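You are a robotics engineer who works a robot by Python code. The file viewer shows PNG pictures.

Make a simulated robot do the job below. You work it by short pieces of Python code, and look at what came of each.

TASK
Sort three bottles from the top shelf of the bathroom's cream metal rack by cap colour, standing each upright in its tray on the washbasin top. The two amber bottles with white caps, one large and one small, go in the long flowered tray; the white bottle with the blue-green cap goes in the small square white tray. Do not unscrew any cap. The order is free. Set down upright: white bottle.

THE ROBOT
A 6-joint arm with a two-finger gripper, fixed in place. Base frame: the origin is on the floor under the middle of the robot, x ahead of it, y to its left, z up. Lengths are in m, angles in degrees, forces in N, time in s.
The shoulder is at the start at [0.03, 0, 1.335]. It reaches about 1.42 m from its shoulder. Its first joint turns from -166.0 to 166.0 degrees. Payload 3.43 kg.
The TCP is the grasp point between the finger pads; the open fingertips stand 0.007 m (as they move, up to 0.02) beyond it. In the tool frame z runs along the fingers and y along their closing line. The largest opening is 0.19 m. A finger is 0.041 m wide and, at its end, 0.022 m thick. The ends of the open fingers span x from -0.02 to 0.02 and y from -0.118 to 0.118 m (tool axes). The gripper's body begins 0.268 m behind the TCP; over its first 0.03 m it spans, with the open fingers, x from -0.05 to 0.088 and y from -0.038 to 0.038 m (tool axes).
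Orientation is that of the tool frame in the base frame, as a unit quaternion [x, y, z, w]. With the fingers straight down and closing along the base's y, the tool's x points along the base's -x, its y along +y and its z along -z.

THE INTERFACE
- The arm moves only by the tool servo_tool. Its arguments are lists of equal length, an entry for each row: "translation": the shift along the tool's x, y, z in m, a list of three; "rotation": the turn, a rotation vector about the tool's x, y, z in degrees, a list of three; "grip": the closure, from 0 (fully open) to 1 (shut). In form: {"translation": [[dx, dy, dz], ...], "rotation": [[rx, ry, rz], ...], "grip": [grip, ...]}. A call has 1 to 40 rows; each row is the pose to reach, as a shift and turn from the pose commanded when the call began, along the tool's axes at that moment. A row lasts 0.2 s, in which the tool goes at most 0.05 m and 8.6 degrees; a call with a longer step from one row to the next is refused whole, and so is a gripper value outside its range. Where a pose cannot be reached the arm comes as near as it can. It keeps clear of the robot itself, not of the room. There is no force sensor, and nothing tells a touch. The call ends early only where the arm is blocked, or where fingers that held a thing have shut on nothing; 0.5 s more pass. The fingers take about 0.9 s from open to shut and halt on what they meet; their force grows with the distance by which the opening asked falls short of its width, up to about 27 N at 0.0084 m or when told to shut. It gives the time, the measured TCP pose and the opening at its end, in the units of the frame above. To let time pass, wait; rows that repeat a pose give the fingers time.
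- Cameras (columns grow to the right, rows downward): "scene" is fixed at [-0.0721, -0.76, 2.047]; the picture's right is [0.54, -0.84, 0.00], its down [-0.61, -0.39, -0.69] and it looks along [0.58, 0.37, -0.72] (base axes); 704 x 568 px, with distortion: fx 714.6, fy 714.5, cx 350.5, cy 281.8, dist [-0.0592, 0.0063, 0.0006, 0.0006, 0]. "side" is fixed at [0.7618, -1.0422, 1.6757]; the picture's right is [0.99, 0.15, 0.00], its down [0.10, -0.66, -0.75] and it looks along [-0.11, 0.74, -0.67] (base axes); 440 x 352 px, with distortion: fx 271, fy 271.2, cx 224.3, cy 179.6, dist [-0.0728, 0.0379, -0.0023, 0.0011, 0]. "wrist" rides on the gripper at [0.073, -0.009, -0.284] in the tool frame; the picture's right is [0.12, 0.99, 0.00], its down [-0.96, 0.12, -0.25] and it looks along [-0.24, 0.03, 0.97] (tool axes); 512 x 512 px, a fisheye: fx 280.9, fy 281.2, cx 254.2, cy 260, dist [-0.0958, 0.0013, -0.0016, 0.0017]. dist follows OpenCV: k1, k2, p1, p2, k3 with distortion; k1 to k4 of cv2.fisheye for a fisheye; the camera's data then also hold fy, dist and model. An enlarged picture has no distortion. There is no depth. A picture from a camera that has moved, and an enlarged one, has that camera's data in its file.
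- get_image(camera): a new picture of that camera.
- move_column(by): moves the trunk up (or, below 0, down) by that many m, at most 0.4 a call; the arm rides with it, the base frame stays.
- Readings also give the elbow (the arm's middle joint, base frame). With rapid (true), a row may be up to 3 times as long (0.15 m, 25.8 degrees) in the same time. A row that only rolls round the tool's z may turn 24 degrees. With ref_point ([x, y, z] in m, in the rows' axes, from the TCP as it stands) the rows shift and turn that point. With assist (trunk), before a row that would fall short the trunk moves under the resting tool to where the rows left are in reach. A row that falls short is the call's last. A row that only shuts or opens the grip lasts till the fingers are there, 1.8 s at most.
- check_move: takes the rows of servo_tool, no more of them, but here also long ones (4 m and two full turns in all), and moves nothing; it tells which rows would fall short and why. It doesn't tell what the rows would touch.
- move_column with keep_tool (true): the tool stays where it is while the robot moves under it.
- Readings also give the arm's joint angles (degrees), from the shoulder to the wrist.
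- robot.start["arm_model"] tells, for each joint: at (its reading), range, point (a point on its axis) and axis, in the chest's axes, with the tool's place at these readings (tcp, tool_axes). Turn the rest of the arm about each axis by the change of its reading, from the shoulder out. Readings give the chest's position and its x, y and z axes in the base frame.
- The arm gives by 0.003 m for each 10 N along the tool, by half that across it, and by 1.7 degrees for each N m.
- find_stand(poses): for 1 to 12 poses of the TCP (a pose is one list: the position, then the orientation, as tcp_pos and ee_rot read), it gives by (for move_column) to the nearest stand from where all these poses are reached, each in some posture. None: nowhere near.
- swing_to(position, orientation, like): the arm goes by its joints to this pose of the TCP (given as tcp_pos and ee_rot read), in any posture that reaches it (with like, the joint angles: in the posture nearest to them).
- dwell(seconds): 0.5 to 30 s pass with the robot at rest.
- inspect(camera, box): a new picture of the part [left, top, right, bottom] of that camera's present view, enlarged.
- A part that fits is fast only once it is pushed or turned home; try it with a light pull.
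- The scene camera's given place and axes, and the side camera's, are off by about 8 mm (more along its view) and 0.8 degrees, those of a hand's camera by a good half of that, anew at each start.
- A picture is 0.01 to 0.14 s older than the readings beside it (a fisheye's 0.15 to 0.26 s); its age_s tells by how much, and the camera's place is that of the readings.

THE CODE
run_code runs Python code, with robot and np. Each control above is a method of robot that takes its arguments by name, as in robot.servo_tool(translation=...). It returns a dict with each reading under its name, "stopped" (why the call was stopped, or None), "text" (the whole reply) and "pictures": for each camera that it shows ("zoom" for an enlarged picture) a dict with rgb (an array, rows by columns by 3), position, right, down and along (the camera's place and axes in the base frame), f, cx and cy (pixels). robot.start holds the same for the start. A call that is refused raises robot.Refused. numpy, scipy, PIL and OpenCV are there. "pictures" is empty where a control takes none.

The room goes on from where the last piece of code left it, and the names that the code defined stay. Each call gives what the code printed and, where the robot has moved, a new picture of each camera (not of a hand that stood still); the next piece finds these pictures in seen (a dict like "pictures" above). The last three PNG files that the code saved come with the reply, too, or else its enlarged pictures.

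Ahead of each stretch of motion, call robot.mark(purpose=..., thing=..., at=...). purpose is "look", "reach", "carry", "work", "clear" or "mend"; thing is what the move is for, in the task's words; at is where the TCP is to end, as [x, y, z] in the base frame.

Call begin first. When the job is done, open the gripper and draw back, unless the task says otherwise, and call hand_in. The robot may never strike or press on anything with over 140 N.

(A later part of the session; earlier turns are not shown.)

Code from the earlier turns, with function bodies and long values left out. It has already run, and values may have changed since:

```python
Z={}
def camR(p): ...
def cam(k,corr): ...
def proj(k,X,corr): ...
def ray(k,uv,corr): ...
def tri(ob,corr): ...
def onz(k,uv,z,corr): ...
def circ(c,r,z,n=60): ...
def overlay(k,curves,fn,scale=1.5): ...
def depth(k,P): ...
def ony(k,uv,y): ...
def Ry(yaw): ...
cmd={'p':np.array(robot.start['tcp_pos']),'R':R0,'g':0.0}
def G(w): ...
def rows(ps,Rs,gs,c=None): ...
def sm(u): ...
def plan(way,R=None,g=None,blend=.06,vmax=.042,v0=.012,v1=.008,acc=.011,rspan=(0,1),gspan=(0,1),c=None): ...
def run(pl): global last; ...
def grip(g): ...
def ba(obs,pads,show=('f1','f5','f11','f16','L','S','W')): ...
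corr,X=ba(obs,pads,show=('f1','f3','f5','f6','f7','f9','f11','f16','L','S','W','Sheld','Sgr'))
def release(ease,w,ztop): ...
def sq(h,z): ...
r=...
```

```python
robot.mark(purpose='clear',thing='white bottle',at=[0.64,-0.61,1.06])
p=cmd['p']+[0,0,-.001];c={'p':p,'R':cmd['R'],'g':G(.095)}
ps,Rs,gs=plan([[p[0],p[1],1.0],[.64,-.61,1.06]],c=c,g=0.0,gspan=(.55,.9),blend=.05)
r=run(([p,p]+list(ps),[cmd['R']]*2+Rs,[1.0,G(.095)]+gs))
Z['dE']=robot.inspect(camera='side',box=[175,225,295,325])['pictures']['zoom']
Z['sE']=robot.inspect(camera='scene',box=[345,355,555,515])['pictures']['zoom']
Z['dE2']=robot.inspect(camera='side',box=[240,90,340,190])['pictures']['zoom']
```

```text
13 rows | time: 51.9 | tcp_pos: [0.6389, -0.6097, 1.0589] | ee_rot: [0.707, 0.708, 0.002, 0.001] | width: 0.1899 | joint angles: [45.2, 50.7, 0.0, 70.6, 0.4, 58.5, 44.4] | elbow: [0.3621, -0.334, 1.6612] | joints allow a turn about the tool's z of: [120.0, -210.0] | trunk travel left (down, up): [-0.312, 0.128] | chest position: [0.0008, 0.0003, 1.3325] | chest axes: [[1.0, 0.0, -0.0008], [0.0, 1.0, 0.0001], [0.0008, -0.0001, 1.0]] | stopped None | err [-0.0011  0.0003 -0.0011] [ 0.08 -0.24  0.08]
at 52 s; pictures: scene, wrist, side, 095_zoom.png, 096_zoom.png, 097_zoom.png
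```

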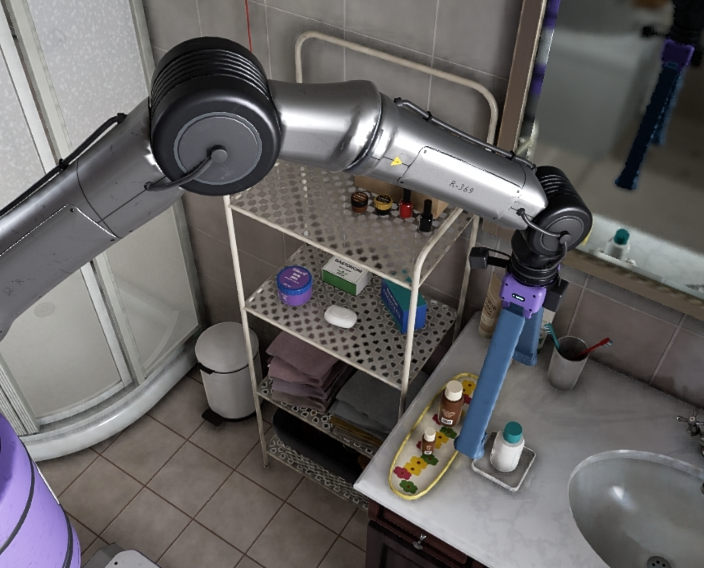

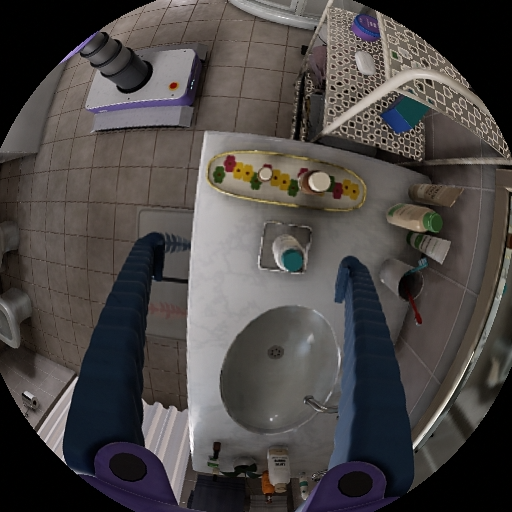

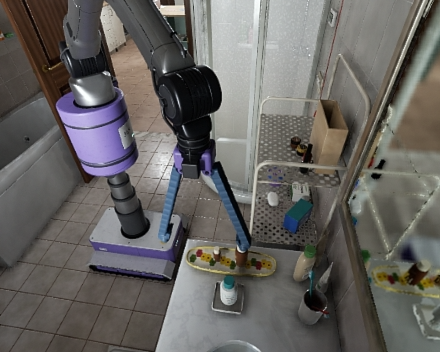

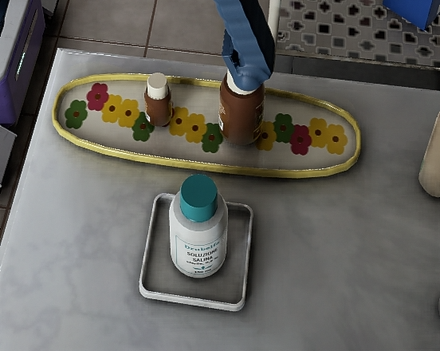

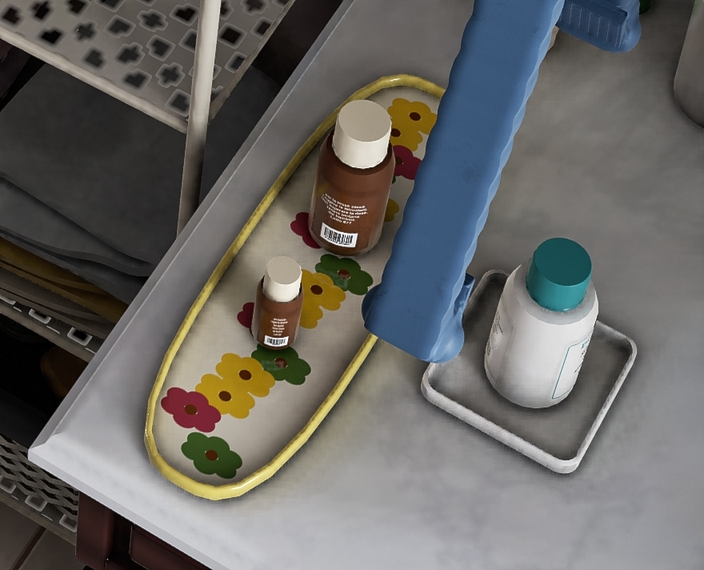

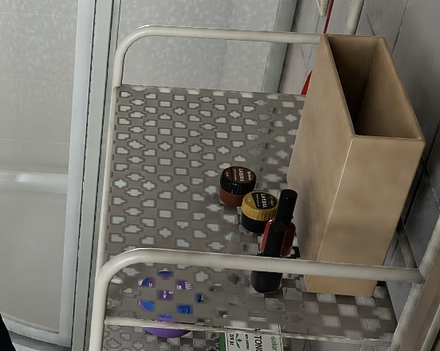

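Request:
hand_in()

```text
Handed in.
```

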